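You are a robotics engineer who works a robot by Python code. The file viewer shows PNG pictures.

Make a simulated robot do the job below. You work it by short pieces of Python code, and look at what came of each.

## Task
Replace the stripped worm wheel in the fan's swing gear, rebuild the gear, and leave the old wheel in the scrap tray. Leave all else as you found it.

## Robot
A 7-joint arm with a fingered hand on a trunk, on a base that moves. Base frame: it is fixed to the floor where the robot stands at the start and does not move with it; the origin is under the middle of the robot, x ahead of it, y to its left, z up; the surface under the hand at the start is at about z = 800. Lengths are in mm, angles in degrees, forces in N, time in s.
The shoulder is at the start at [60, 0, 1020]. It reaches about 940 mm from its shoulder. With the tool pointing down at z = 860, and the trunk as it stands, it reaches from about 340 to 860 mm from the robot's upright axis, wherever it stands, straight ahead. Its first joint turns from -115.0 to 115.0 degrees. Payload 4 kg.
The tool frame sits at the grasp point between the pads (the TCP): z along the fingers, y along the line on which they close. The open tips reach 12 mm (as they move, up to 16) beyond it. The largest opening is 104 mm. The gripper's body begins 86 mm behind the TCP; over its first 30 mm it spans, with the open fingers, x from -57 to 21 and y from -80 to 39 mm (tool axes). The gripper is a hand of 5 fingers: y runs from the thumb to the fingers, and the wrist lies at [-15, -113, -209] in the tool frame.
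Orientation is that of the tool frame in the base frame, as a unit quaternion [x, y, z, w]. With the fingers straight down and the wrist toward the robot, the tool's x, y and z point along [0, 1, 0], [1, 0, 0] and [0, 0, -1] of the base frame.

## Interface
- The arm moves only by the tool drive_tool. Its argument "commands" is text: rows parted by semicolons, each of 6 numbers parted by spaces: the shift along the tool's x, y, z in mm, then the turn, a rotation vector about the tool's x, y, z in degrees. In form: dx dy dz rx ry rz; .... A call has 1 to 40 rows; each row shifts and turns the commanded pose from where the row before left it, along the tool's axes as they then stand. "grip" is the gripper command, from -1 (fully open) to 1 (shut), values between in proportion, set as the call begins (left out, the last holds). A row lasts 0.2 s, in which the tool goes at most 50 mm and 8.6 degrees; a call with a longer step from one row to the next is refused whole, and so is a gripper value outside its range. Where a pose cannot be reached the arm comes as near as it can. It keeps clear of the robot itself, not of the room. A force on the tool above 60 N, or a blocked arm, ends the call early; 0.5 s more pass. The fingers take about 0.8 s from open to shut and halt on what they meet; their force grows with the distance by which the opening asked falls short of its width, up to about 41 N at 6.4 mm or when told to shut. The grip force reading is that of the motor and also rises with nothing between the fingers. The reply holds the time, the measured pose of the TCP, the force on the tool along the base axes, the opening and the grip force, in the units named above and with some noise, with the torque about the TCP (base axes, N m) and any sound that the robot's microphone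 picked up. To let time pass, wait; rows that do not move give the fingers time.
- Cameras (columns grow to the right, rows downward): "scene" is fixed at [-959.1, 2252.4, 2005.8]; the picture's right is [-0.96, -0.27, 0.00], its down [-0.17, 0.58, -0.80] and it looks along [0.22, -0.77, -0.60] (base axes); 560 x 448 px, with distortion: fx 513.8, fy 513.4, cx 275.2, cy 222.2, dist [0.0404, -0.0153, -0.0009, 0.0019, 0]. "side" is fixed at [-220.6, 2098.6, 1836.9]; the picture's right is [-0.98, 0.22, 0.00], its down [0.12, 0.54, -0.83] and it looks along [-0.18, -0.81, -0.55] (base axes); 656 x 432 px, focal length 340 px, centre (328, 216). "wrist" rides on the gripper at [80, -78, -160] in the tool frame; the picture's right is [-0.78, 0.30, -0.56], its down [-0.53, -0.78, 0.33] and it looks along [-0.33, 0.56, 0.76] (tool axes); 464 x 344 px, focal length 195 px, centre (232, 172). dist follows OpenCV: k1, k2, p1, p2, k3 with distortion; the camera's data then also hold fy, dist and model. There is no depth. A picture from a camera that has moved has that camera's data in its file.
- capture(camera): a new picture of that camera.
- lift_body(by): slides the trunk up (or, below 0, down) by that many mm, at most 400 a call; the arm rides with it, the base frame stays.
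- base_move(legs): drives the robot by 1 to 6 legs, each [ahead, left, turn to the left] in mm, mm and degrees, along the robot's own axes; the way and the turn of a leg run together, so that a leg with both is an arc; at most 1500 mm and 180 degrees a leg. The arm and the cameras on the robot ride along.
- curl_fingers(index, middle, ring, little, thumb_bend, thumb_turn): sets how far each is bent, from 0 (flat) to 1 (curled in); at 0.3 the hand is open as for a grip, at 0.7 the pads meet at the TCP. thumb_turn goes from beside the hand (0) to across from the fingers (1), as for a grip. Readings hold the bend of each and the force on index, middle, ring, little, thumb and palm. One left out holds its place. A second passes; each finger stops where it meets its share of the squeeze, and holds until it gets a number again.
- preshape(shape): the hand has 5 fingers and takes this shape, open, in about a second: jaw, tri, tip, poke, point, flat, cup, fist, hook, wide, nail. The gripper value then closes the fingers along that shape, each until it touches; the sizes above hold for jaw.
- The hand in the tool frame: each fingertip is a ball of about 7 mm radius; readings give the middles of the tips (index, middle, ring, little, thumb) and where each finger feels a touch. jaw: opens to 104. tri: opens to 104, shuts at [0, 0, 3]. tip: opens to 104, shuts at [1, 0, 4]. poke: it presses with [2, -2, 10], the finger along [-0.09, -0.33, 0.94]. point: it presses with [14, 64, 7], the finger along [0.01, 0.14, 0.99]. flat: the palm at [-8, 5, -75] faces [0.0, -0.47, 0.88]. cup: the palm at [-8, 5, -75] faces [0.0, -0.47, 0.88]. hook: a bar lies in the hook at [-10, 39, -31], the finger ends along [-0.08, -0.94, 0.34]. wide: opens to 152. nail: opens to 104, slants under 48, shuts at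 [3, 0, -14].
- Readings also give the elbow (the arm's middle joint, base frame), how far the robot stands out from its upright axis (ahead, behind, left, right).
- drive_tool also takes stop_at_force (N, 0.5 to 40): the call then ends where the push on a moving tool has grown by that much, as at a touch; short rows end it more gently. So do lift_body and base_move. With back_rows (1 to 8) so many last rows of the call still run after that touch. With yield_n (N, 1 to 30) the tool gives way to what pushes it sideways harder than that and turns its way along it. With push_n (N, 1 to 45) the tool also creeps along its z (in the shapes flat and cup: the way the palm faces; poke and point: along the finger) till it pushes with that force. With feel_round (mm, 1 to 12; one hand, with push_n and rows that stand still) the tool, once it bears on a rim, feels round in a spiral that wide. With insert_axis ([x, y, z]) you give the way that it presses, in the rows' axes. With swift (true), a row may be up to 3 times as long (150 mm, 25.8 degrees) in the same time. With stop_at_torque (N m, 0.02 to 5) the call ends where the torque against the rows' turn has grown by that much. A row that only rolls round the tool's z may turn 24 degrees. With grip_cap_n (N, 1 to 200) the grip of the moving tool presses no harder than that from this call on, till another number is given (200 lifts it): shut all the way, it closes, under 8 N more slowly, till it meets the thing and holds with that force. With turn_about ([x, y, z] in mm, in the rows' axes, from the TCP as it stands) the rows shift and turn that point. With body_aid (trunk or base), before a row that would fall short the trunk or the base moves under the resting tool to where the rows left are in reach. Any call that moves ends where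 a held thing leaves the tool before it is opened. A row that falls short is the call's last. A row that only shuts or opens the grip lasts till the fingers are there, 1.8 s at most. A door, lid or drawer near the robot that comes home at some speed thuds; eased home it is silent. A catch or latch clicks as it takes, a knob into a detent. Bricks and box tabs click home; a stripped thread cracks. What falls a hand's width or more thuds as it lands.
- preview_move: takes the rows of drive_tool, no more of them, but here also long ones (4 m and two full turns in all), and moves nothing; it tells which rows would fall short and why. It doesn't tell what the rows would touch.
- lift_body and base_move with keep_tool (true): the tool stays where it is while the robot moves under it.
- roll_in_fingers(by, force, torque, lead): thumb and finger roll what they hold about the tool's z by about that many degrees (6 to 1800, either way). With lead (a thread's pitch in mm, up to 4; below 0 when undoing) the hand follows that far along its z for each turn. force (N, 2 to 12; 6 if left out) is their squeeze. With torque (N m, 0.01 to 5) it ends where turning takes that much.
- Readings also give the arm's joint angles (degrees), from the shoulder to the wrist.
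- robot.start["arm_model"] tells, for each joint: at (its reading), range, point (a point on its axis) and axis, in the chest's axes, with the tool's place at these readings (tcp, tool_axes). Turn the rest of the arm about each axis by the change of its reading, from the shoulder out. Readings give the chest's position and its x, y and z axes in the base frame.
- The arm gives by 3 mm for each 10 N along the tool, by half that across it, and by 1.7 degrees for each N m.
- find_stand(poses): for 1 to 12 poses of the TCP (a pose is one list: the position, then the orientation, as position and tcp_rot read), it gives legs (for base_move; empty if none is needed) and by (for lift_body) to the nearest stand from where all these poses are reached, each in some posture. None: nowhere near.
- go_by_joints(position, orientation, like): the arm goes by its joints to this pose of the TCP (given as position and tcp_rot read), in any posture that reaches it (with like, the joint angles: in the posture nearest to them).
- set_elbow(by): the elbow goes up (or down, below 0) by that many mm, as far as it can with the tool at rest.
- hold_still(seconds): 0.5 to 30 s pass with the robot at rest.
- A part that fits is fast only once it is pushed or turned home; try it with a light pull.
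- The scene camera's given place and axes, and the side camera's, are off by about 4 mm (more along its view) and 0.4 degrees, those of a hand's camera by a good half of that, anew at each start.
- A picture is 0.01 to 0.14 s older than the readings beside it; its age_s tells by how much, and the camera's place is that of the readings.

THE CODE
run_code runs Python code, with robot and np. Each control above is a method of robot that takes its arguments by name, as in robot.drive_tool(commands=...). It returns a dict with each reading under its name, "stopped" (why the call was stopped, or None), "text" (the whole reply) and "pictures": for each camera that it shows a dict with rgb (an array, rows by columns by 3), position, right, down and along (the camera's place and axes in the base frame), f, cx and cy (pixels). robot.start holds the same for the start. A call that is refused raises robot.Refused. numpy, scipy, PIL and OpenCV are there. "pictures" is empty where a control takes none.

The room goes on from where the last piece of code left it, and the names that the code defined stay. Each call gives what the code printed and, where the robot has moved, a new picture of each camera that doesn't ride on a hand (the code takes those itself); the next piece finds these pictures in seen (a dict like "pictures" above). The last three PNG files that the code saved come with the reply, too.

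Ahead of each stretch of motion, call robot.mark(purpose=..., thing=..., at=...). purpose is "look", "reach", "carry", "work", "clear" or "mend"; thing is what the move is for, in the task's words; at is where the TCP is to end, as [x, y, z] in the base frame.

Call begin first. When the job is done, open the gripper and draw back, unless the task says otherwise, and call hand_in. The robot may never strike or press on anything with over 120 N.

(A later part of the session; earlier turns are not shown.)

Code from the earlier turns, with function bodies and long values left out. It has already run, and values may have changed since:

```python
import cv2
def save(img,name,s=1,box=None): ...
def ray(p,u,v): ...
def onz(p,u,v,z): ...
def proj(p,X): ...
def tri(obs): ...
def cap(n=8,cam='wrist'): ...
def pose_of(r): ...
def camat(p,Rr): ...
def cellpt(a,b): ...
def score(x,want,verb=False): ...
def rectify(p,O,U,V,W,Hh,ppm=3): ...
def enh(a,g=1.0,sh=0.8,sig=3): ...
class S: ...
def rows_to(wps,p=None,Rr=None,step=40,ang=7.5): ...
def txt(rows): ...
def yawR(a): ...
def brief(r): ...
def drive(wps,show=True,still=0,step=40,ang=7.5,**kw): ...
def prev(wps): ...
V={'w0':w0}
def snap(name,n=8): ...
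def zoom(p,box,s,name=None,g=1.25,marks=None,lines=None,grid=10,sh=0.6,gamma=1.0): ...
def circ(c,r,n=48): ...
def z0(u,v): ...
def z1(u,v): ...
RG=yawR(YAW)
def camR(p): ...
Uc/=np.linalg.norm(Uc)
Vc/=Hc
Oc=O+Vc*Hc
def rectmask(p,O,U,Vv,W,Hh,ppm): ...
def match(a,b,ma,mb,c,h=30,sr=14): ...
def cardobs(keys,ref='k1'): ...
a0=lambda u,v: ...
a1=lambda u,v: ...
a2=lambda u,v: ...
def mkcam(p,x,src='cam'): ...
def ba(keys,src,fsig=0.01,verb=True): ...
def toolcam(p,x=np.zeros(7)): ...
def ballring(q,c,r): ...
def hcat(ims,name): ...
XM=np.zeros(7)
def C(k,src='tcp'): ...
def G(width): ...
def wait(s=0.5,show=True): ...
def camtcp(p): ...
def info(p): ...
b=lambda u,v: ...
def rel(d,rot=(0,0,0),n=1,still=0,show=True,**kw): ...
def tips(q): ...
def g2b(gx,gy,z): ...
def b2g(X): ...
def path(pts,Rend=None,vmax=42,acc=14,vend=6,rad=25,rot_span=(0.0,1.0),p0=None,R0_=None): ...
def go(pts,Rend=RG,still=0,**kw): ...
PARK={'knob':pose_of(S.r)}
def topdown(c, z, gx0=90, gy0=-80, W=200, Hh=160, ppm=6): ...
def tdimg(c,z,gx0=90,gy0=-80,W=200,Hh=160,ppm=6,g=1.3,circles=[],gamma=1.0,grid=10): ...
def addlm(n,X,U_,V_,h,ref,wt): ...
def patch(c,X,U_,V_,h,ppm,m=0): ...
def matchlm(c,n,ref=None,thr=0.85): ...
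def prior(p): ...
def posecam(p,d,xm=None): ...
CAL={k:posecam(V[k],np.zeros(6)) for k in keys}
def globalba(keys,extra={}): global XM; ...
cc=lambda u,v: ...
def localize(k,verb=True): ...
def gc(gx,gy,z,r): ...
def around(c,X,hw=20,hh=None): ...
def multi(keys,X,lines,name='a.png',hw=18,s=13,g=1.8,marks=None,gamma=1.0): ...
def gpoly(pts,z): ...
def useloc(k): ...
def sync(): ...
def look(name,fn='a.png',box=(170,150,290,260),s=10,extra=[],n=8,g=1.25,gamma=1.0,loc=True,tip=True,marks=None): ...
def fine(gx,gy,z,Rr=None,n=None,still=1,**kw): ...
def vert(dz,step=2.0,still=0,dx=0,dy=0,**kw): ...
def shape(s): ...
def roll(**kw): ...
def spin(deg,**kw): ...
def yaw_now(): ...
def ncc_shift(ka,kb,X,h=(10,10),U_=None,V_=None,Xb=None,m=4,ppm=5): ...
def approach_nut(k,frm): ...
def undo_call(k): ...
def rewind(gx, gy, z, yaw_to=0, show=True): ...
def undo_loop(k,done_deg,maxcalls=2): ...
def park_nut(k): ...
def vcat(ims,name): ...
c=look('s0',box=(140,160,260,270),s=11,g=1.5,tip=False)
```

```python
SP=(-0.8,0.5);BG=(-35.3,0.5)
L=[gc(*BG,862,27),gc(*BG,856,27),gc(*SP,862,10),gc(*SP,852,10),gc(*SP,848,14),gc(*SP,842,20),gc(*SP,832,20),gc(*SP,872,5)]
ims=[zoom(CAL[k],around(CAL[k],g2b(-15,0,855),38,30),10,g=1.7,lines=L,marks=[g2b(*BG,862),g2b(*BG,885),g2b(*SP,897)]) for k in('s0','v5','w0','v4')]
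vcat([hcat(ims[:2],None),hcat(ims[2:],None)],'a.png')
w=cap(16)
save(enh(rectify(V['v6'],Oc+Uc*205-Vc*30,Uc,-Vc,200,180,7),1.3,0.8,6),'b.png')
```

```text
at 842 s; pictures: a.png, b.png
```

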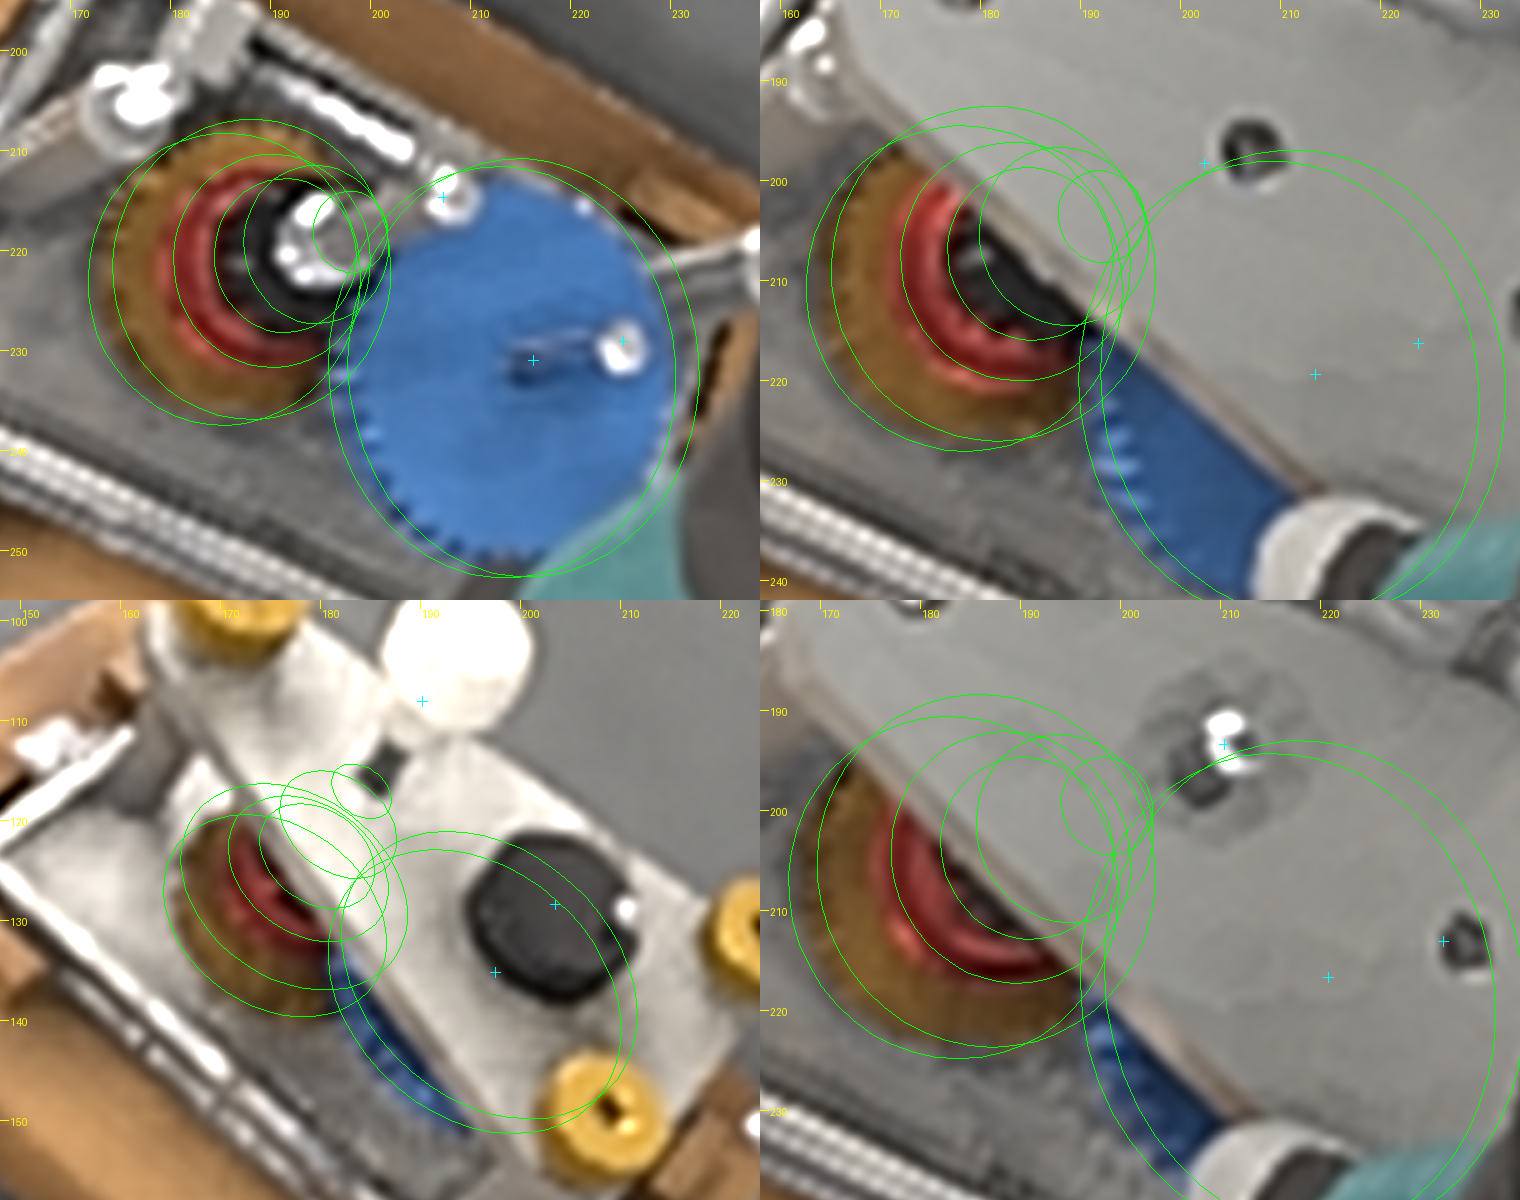

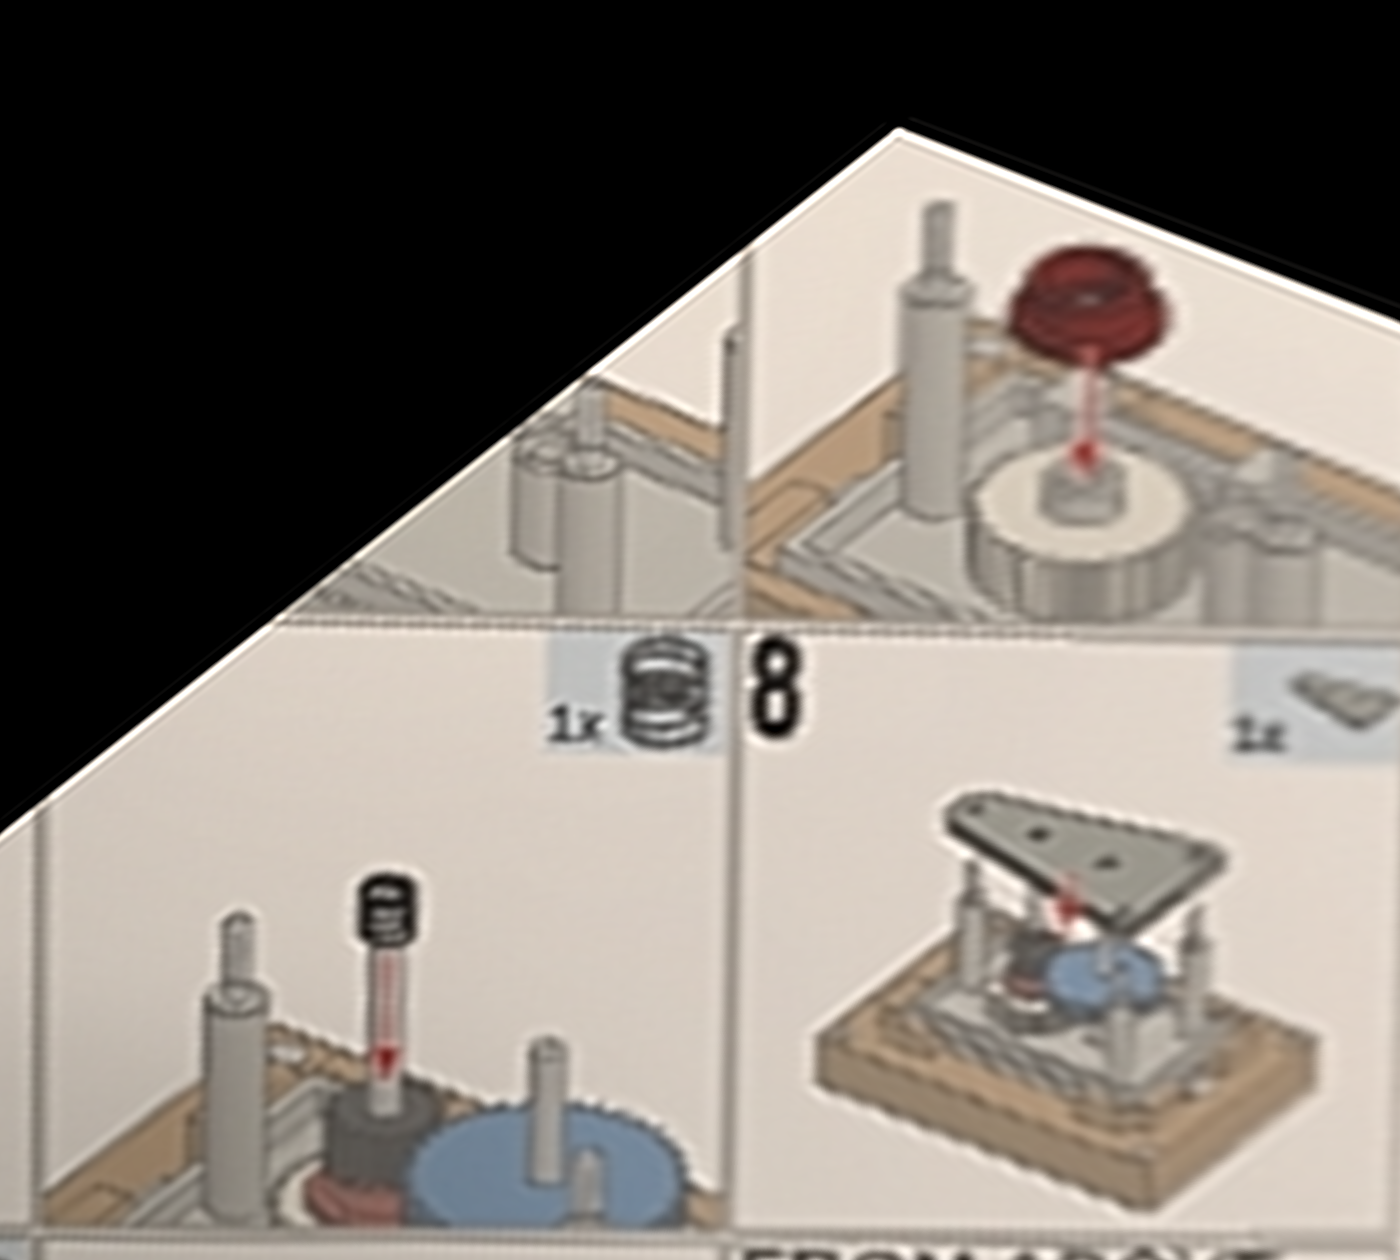

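```python
L=[gc(*BG,858,25.8),gc(*BG,853,25.8),gc(*BG,858,2.5),gc(*SP,860,10),gc(*SP,848,10),gc(*SP,844,13.7),gc(*SP,840,19),gc(*SP,868,5)]
zoom(CAL['s0'],(168,200,238,255),20,'a.png',g=1.7,lines=L,marks=[g2b(*BG,884),g2b(*SP,897)])
ims=[tdimg(CAL[k],827,-75,115,130,60,6,g=1.5,circles=[(-114.8,146,2.5),(-174,146,2.5)]) for k in('w0','w1','nB0','nC0','nC1','c0')]
vcat([hcat(ims[:2],None),hcat(ims[2:4],None),hcat(ims[4:],None)],'b.png')
```

```text
at 842 s; pictures: a.png, b.png
```

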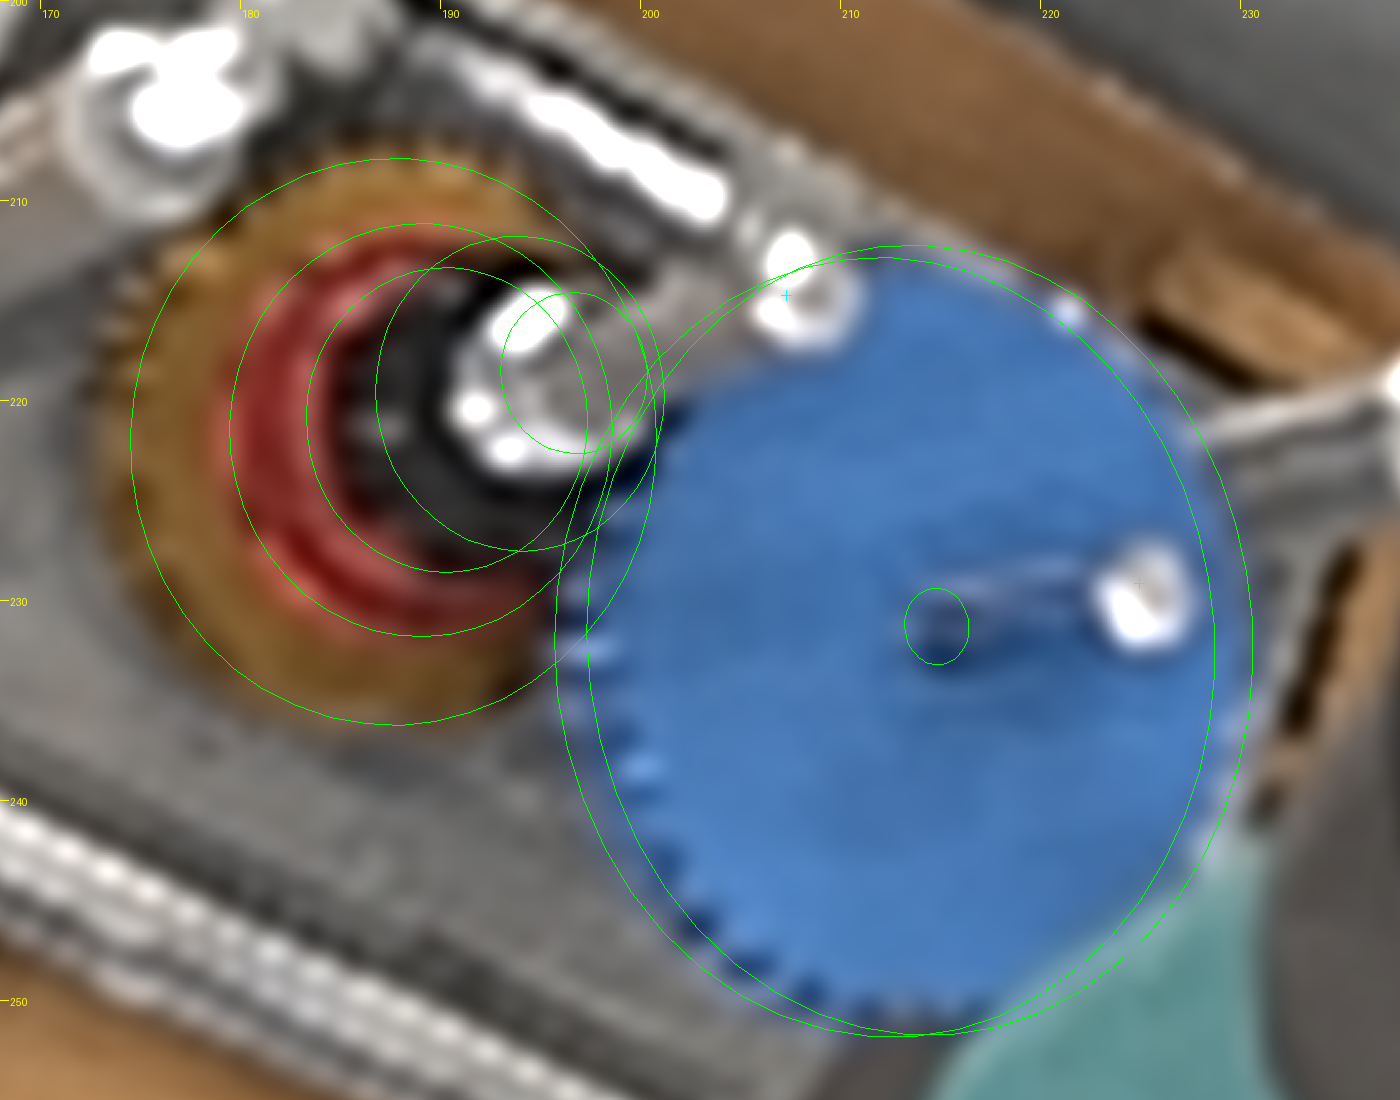

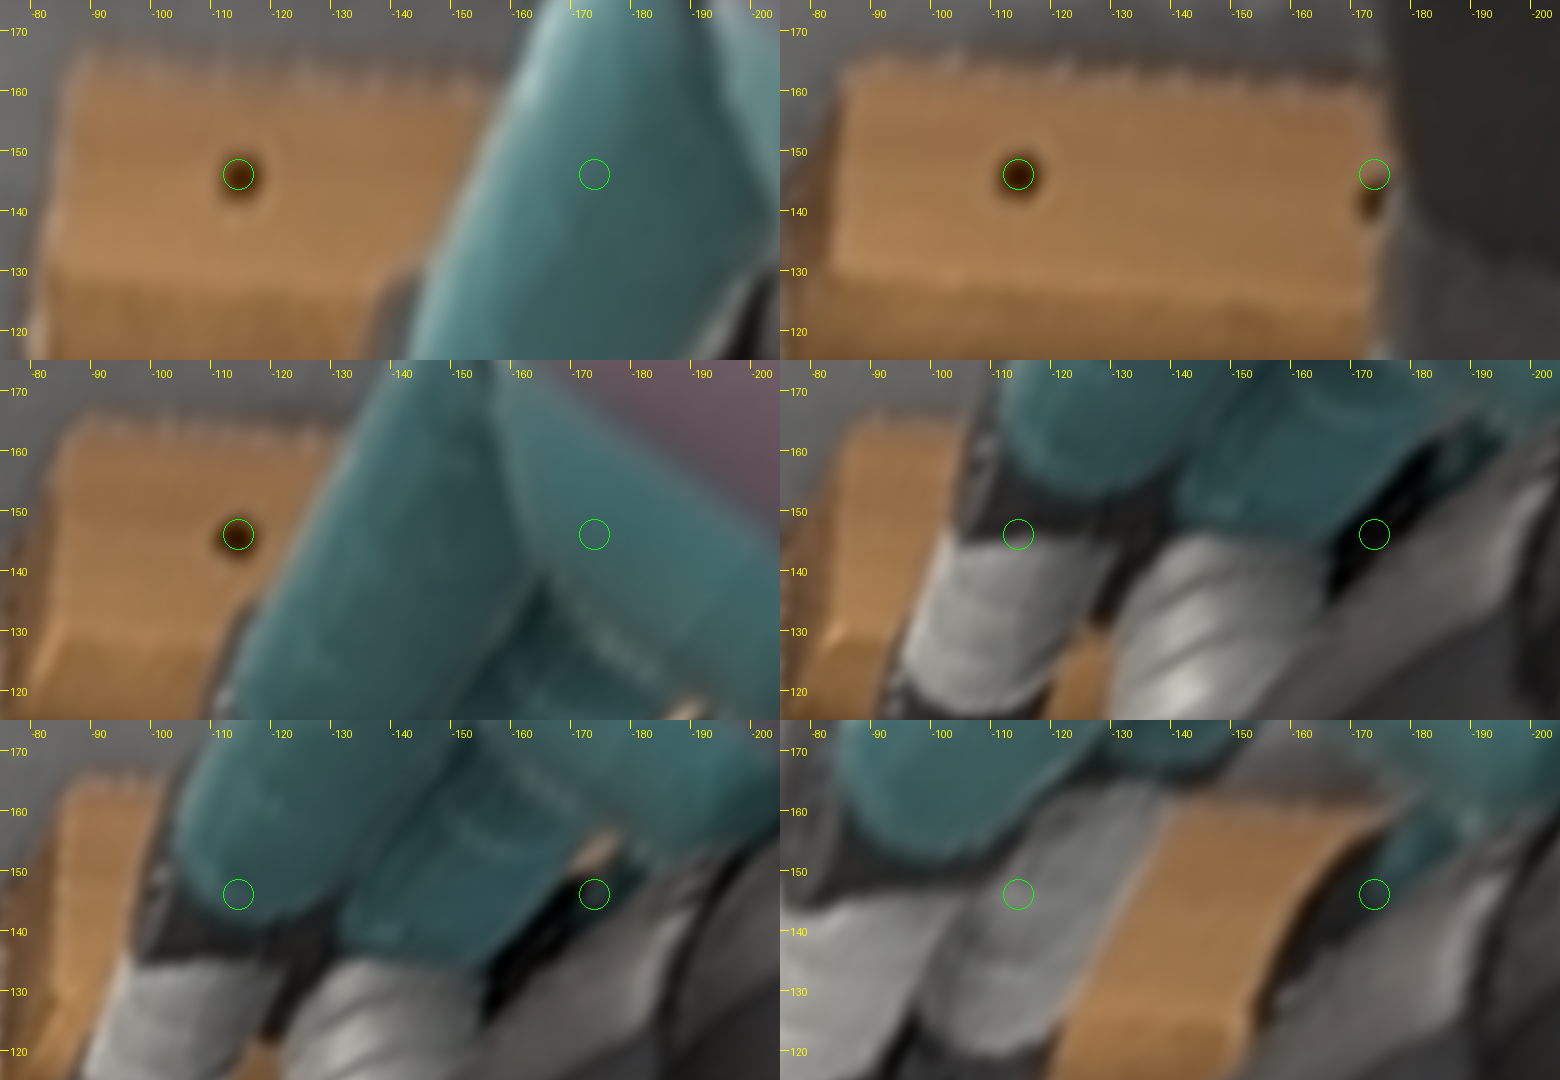

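```python
for z in(840,843,846): print(b2g(onz(CAL['s0'],185.3,197.8,z)),b2g(onz(CAL['s0'],209,209.5,z)),b2g(onz(CAL['w0'],168.3,116.3,z)))
BG=(-35.3,0.3)
robot.mark(purpose='reach',thing='blue gear',at=g2b(*BG,858.5).round(1).tolist())
shape('tri')
go([g2b(BG[0]+1,BG[1],915),g2b(BG[0]+1,BG[1],872)],RG,vmax=20,acc=8,vend=5,grip=G(68),still=1)
c=look('b0',box=(170,160,270,260),s=12,g=1.5,extra=[gc(*BG,858,25.8),gc(*BG,853,25.8),gc(*SP,860,10),gc(*SP,848,10)])
```

```text
[ 17.83  28.39 840.  ] [-22.31  31.02 840.  ] [ 22.48   4.27 840.  ]
[ 18.53  27.16 843.  ] [-21.14  29.76 843.  ] [ 21.78   1.96 843.  ]
[ 19.23  25.93 846.  ] [-19.98  28.5  846.  ] [ 21.08  -0.35 846.  ]
t 842.6 p [587.8 -97.2 939.7] rot [ -0.08  -0.08 -10.55] F [0.0, -1.0, 0.4] T [-0.03, 0.0, -0.03] w 99.0 gf 0.0 ff [0.1, 0.0, 0.0, 0.0, 0.1, 0.1] stop: None
t 844.4 p [ 579.8 -129.8  871.6] rot [ -0.08  -0.08 -10.55] F [0.6, 0.2, 0.3] T [-0.03, 0.01, -0.01] w 68.6 gf 0.2 ff [0.1, 0.0, 0.1, 0.0, 0.0, 0.0] stop: None
    ["joints allow a turn about the tool's z of: [30.0, -130.0]"]
   loc b0 n 23 near 10 d [ 0.03 -0.25  0.55  0.05  0.08 -0.05] rms 0.12 TCP(g) [-34.07  -0.15 872.15] tilt(g) [-0.1  -0.11 -0.11]
at 844 s; pictures: scene, side, a.png
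```

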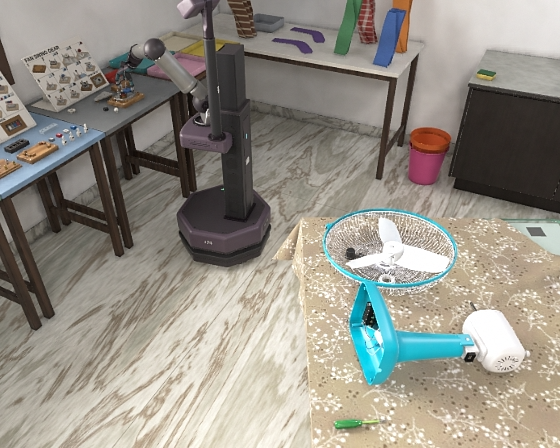

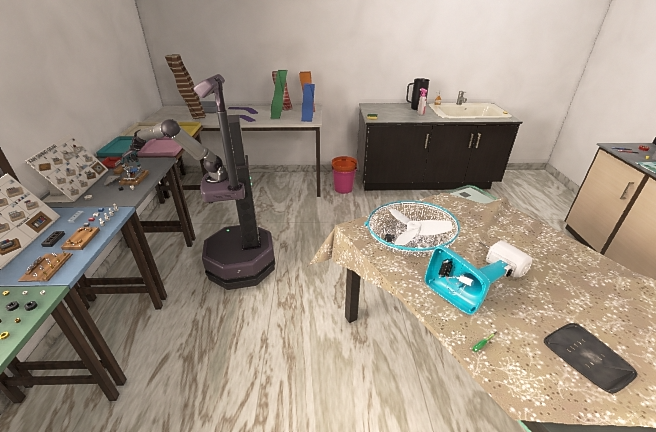

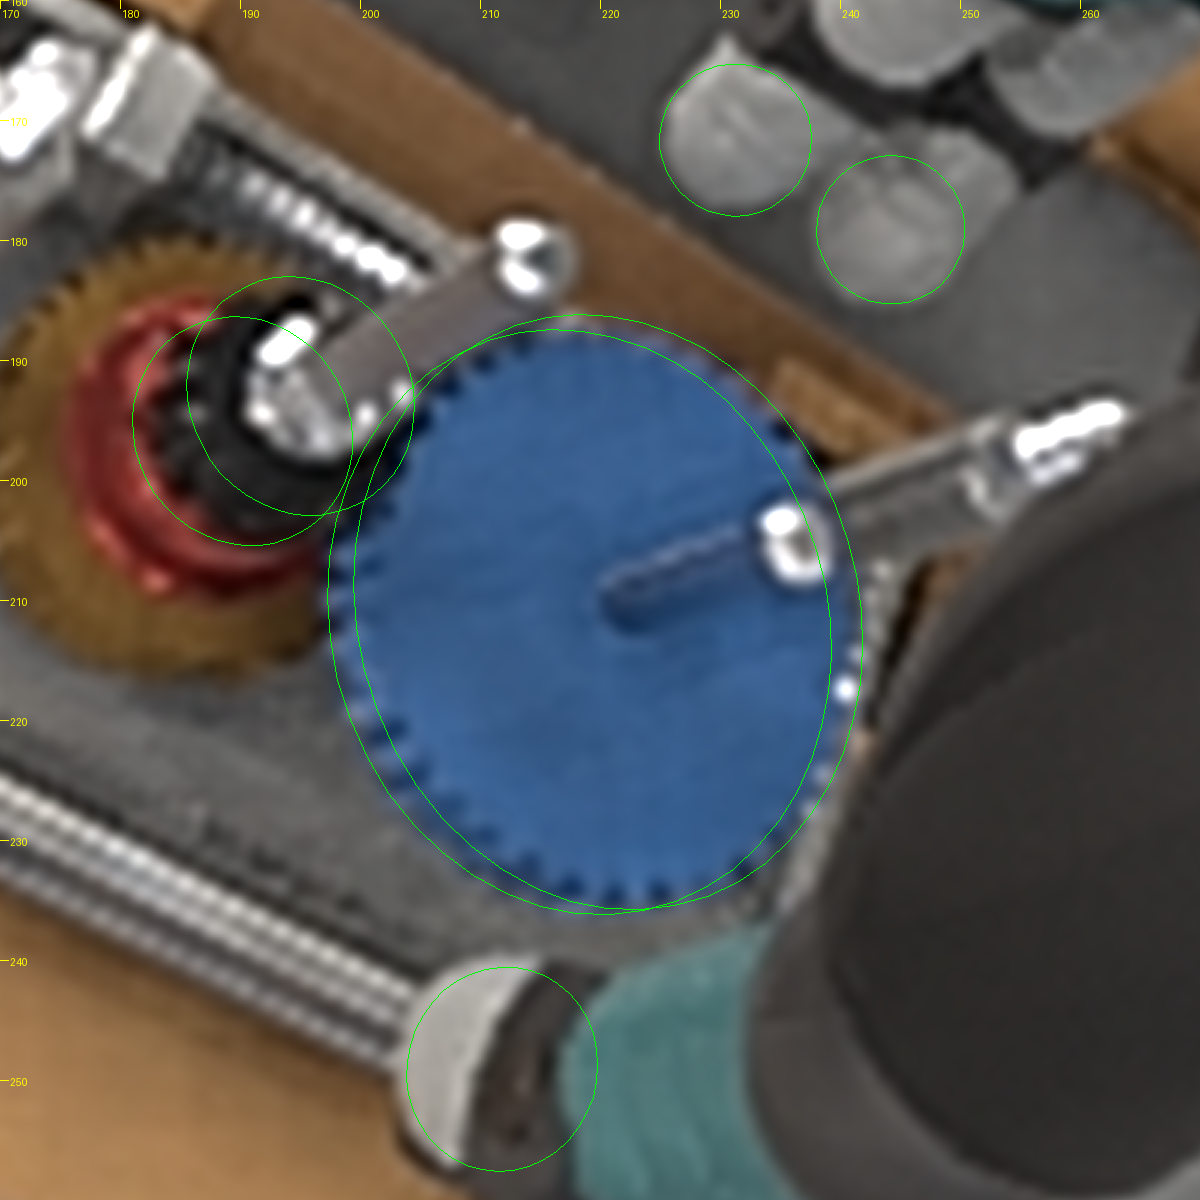

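```python
X,e=tri([(CAL['s0'],185.3,197.8),(CAL['b0'],183.4,168.8)]);print(b2g(X),e)
fine(BG[0],BG[1]+0.3,858.6,RG,n=8,stop_at_force=2.5)
c=look('b1',None)
if not S.r['stopped']:
    rel([0,0,0],still=4,grip=1,grip_cap_n=4.5)
c=look('b2',box=(170,160,270,260),s=12,g=1.5,extra=[gc(*BG,858,25.5)])
```

```text
[ 16.57  30.81 833.73] [array([-0.2,  0. ]), array([ 0.2, -0. ])]
t 846.9 p [ 579.4 -133.   858.5] rot [ -0.16  -0.16 -10.55] F [-0.8, 0.1, 0.6] T [-0.03, -0.01, 0.01] w 68.6 gf 0.0 ff [0.1, 0.0, 1.5, 0.0, 0.0, 0.1] stop: None
    ['touch: [-, -, [-28.4, 24.9, -28.2], -, -]', "joints allow a turn about the tool's z of: [30.0, -130.0]"]
   loc b1 n 21 near 10 d [ 1.21 -0.03 -0.48  0.02  0.09 -0.03] rms 0.13 TCP(g) [-36.85   1.17 858.02] tilt(g) [-0.19 -0.13 -0.12]
t 849.0 p [ 579.4 -132.6  858. ] rot [ -0.08  -0.24 -10.55] F [-0.5, -2.4, 0.7] T [-0.01, 0.0, 0.06] w 42.9 gf 4.4 ff [2.4, 2.3, 0.0, 0.0, 4.5, 0.1] stop: None
    ['mean force: [0.21, -0.48, 1.53]', 'touch: [[7.0, 21.8, 4.1], [-7.9, 21.7, 4.4], -, -, [0.0, -26.1, 3.2]]', "joints allow a turn about the tool's z of: [30.0, -130.0]"]
   tips [8.8, 26.8, 3.8] [-9.1, 26.8, 4.1] [0.1, -31.8, 3.1]
   loc b2 n 23 near 12 d [ 1.17 -0.13 -0.35  0.03  0.07 -0.04] rms 0.19 TCP(g) [-36.57   1.08 857.65] tilt(g) [-0.17 -0.05 -0.11]
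at 849 s; pictures: scene, side, a.png
```

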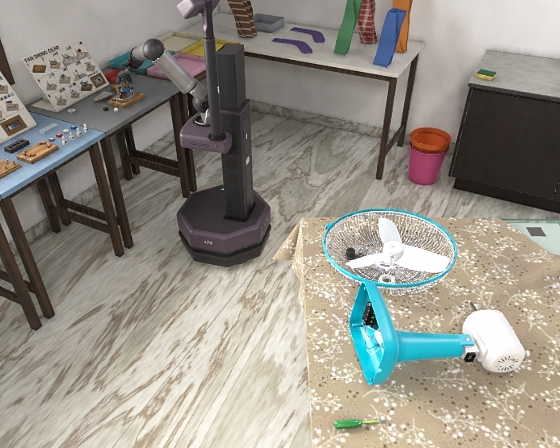

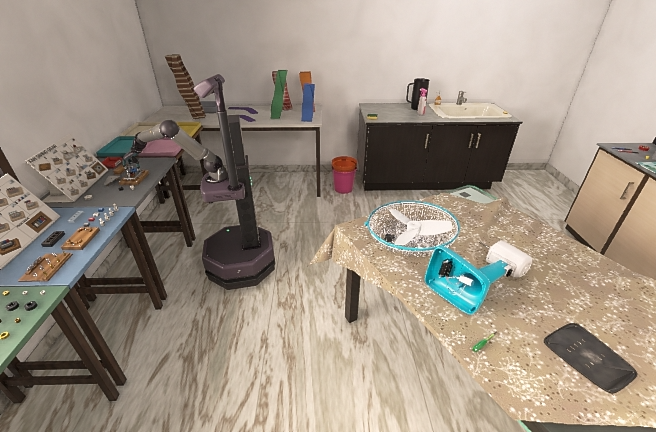

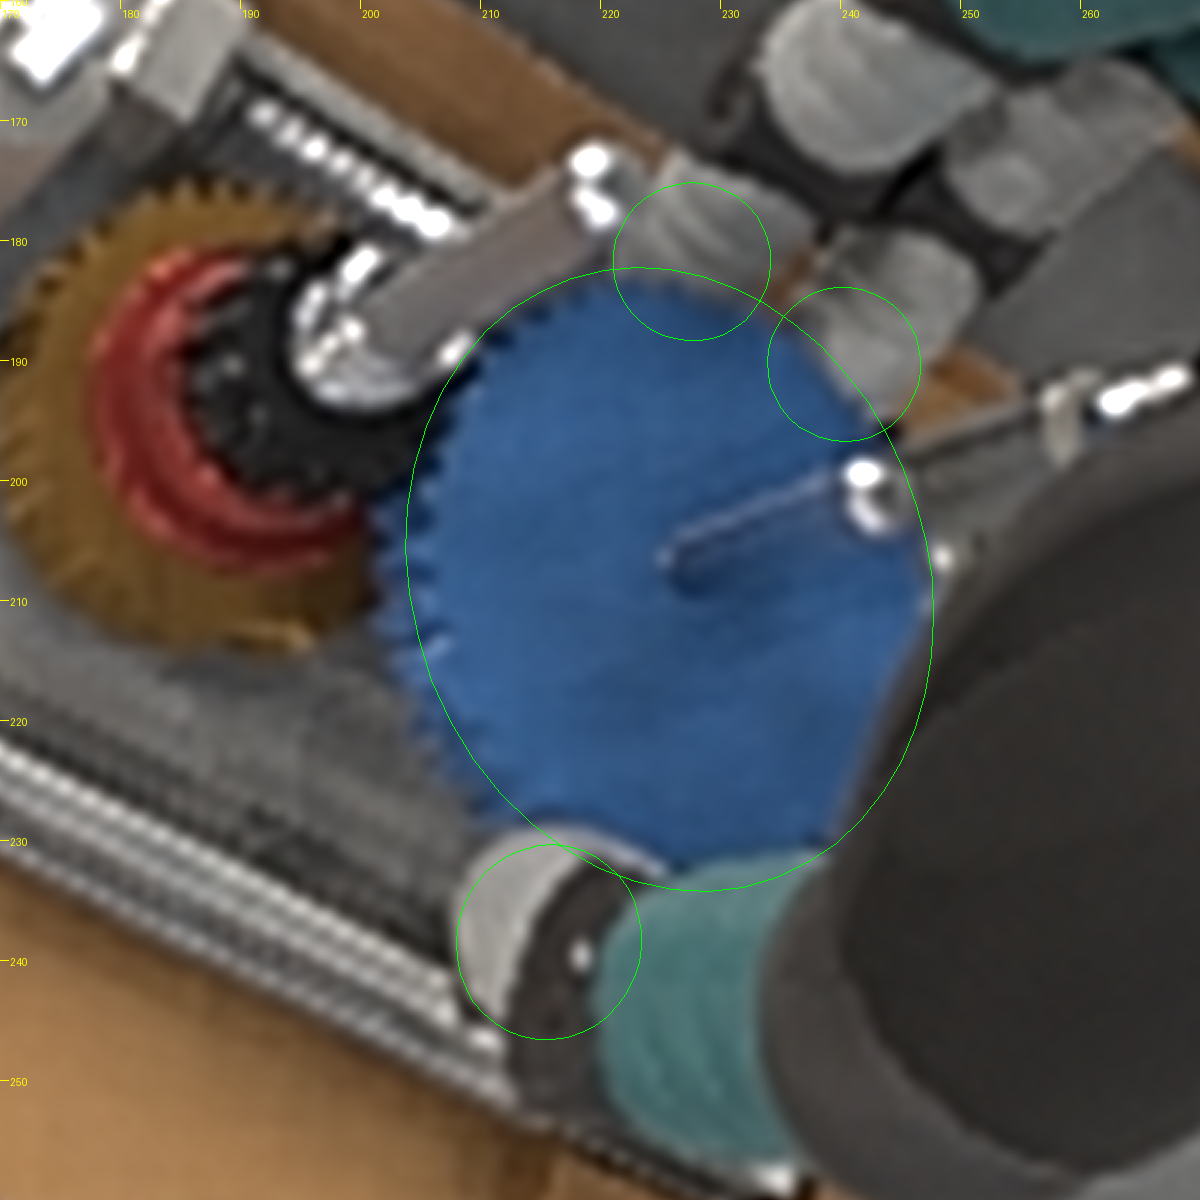

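```python
robot.mark(purpose='work',thing='blue gear',at=g2b(*BG,890).round(1).tolist())
vert(10,1.5,stop_at_force=3.5,dx=0.5)
c=look('b3','b.png',box=(160,160,270,260),s=8,g=1.5)
assert not S.r['stopped']
vert(24,3,stop_at_force=3.5)
c=look('b4',box=(160,160,270,260),s=10,g=1.5)
```

```text
t 850.9 p [ 580.4 -132.6  866.6] rot [ -0.08  -0.08 -10.55] F [-0.5, -0.6, -0.4] T [-0.04, -0.02, -0.02] w 42.8 gf 4.9 ff [2.6, 2.4, 0.1, 0.0, 4.4, 0.0] stop: None
    ['touch: [[7.9, 22.0, 4.3], [-8.1, 22.1, 3.9], -, -, [-0.1, -26.1, 3.7]]', "joints allow a turn about the tool's z of: [30.0, -130.0]"]
   loc b3 n 24 near 11 d [ 0.22  0.85 -0.61  0.02  0.04 -0.01] rms 0.12 TCP(g) [-35.59   0.94 865.99] tilt(g) [-0.15 -0.07 -0.12]
t 853.0 p [ 582.2 -130.7  890.2] rot [ -0.08  -0.24 -10.55] F [0.4, -0.8, -0.6] T [-0.01, -0.02, -0.02] w 43.2 gf 4.2 ff [2.1, 2.5, 0.0, 0.0, 4.5, 0.0] stop: None
    ['touch: [[8.0, 22.0, 3.7], [-8.2, 21.7, 3.5], -, -, [0.2, -26.4, 3.2]]', "joints allow a turn about the tool's z of: [30.0, -120.0]"]
   loc b4 n 29 near 13 d [-1.05 -0.46  0.13 -0.    0.   -0.02] rms 0.11 TCP(g) [-34.91   1.36 890.33] tilt(g) [-0.12 -0.04 -0.09]
at 853 s; pictures: scene, side, b.png, a.png
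```

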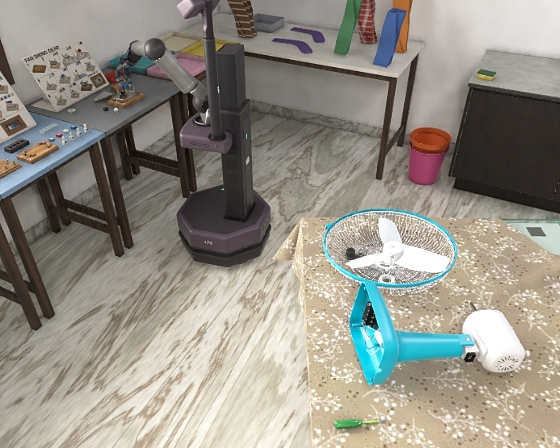

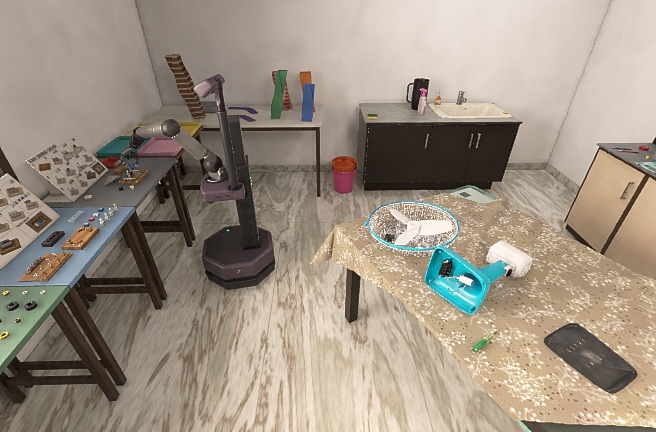

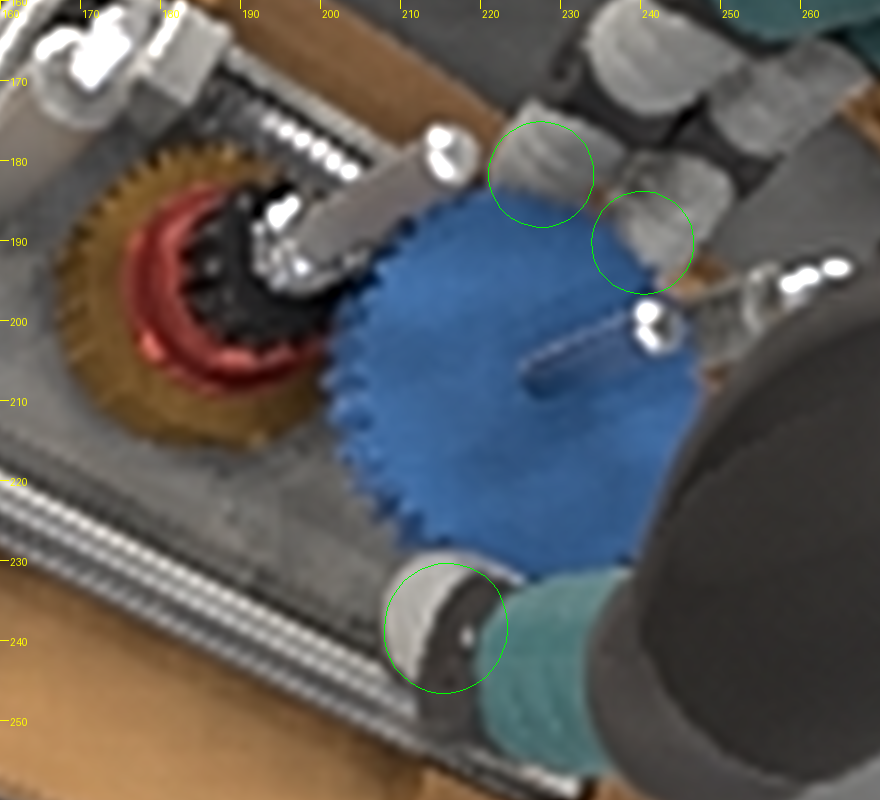

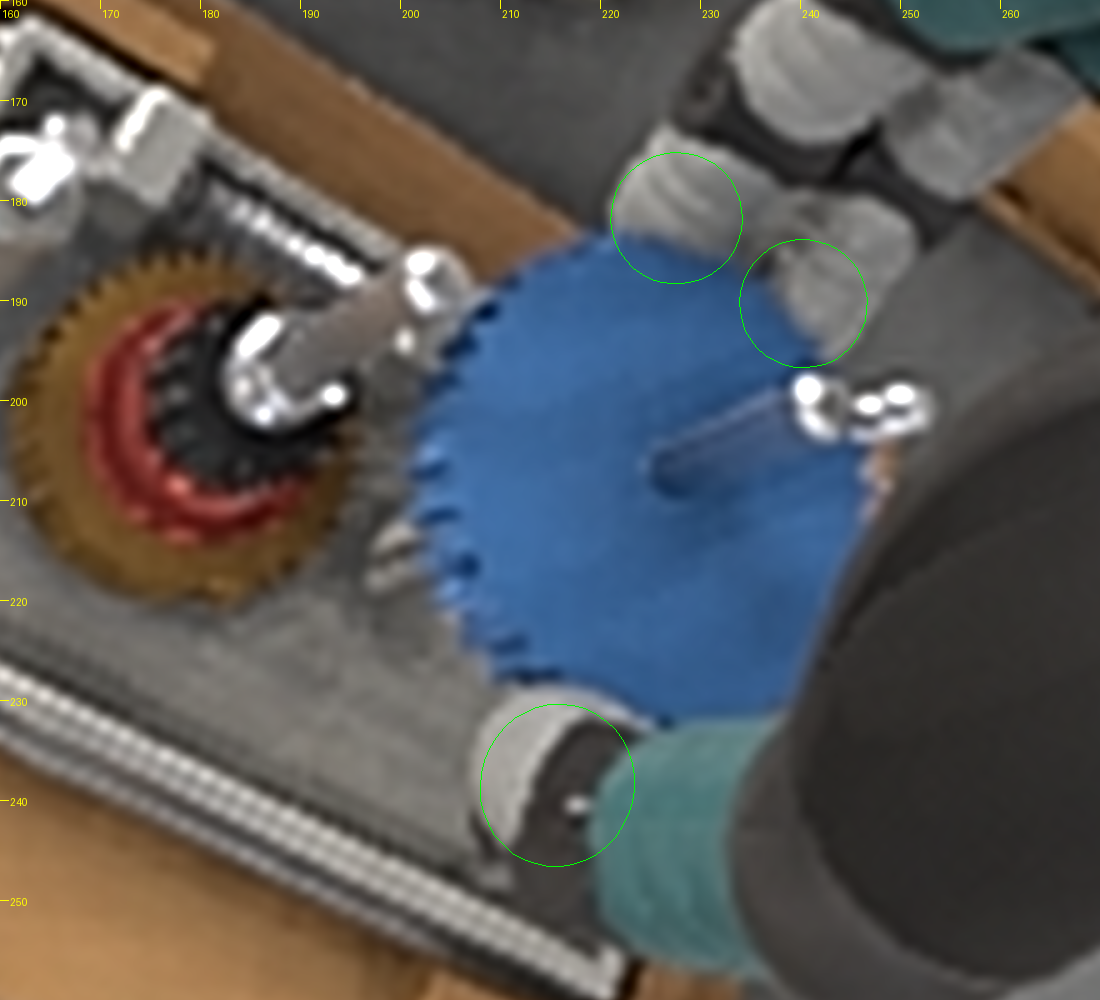

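```python
H1=(-114.7,145.7);H2=(-174.5,141.5)
robot.mark(purpose='carry',thing='blue gear',at=g2b(*H2,835).round(1).tolist())
go([g2b(*BG,940),g2b(*H2,935),g2b(*H2,892)],RG,rad=30,vmax=34,acc=10,still=1)
c=look('b5',None)
save(enh(c['rgb'],1.2,0.5,1),'w.png',3)
tdimg(c,827,-75,110,140,70,10,g=1.4,circles=[(*H1,3),(*H2,3)]).save('a.png')
```

```text
t 856.3 p [ 693.3 -294.4  891.8] rot [  0.08  -0.08 -10.55] F [-0.4, 0.3, 0.1] T [-0.02, -0.01, -0.06] w 42.4 gf 5.2 ff [2.3, 2.2, 0.0, 0.1, 4.4, 0.1] stop: None
    ['touch: [[8.5, 22.1, 4.0], [-8.5, 22.0, 4.2], -, -, [0.2, -26.1, 3.8]]', "joints allow a turn about the tool's z of: [30.0, -50.0]"]
   loc b5 n 7 near 0 d [-0.23  0.28  0.04 -0.01  0.    0.01] rms 0.1 TCP(g) [-174.26  141.59  891.84] tilt(g) [-0.07 -0.05 -0.07]
at 856 s; pictures: scene, side, w.png, a.png
```

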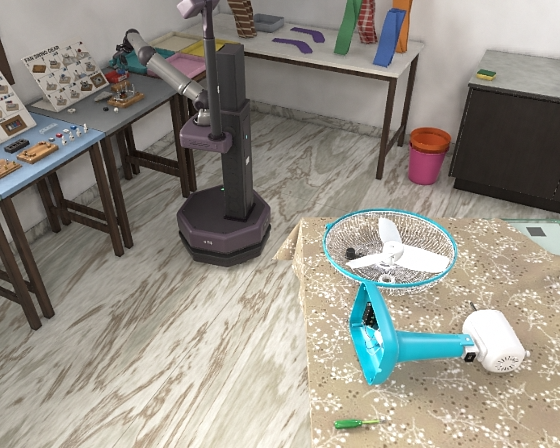

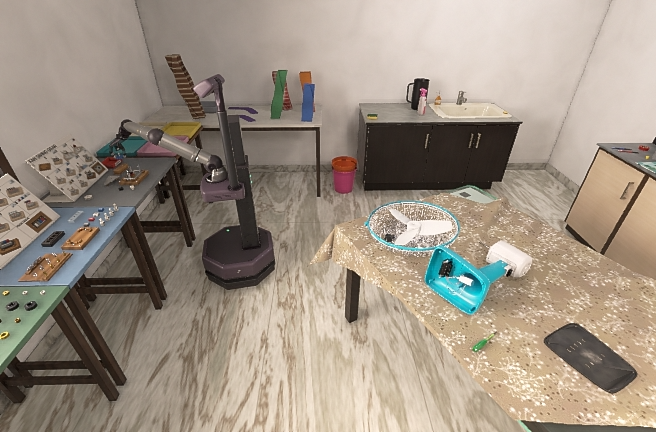

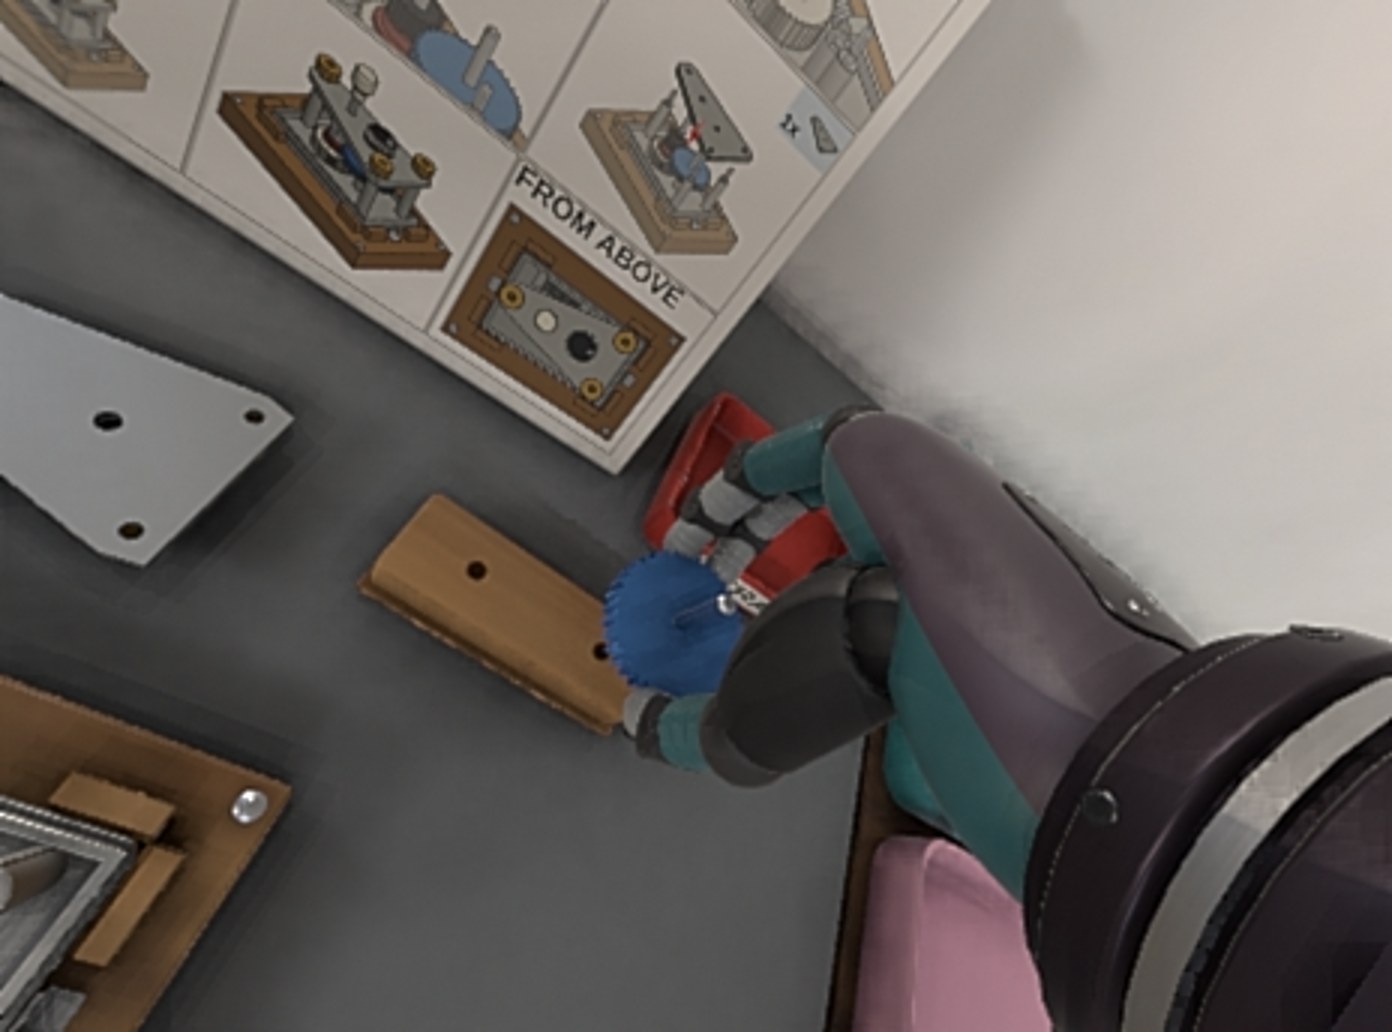

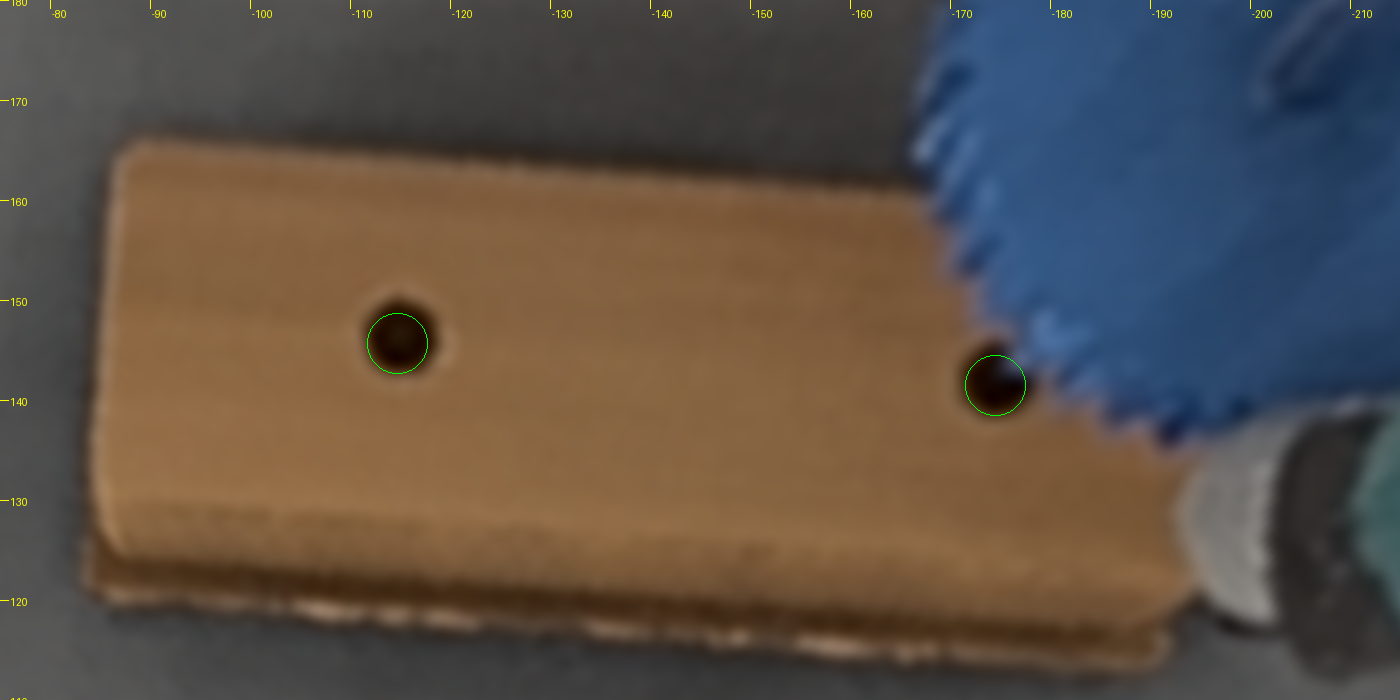

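```python
H1=(-114.9,146.2);H2=(-174.5,141.9)
def tc(k): return toolcam(V[k],XM)
def tcirc(x,y,z,r): return circ([x,y,z],r)
def toolview(keys,lines,box=(196,178,256,238),s=12,g=1.7,name='a.png',marks=None,gamma=1.0):
    return hcat([zoom(tc(k),box,s,g=g,lines=lines,marks=marks,gamma=gamma) for k in keys],name)
cx,cy=0.5,-1.2
toolview(['b2','b5'],[tcirc(cx,cy,-0.35,25.3),tcirc(cx,cy,-0.35,2.7),tcirc(cx,cy,-26,2.7)],s=13)
def tshift(ka,kb,X,h=(6,6),m=4,ppm=5):
    a,b_=tc(ka),tc(kb);ux,uy=np.array([1.,0,0]),np.array([0,1.,0])
    T,_=patch(a,np.array(X,float),ux,uy,h,ppm);I,_=patch(b_,np.array(X,float),ux,uy,h,ppm,m)
    mm=cv2.matchTemplate(I,T,cv2.TM_CCOEFF_NORMED);_,mx,_,(i,j)=cv2.minMaxLoc(mm)
    i=np.clip(i,1,mm.shape[1]-2);j=np.clip(j,1,mm.shape[0]-2)
    dx=0.5*(mm[j,i-1]-mm[j,i+1])/(mm[j,i-1]-2*mm[j,i]+mm[j,i+1]);dy=0.5*(mm[j-1,i]-mm[j+1,i])/(mm[j-1,i]-2*mm[j,i]+mm[j+1,i])
    return np.array([(i+dx)/ppm-m,(j+dy)/ppm-m,mx])
print(tshift('b2','b5',[cx,cy,-0.35]),tshift('b2','b5',[cx,cy,-26],(4,4)))
pt,Rt=CAL['b2']['tcp'];print(Rt.inv().apply(g2b(*BG,858)-pt),Rt.inv().apply(g2b(*BG,884)-pt))
```

```text
[ 0.79 -0.73  0.95] [ 1.18 -0.85  0.87]
[ 1.27 -0.77 -0.36] [  1.25  -0.7  -26.36]
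at 856 s; pictures: a.png
```

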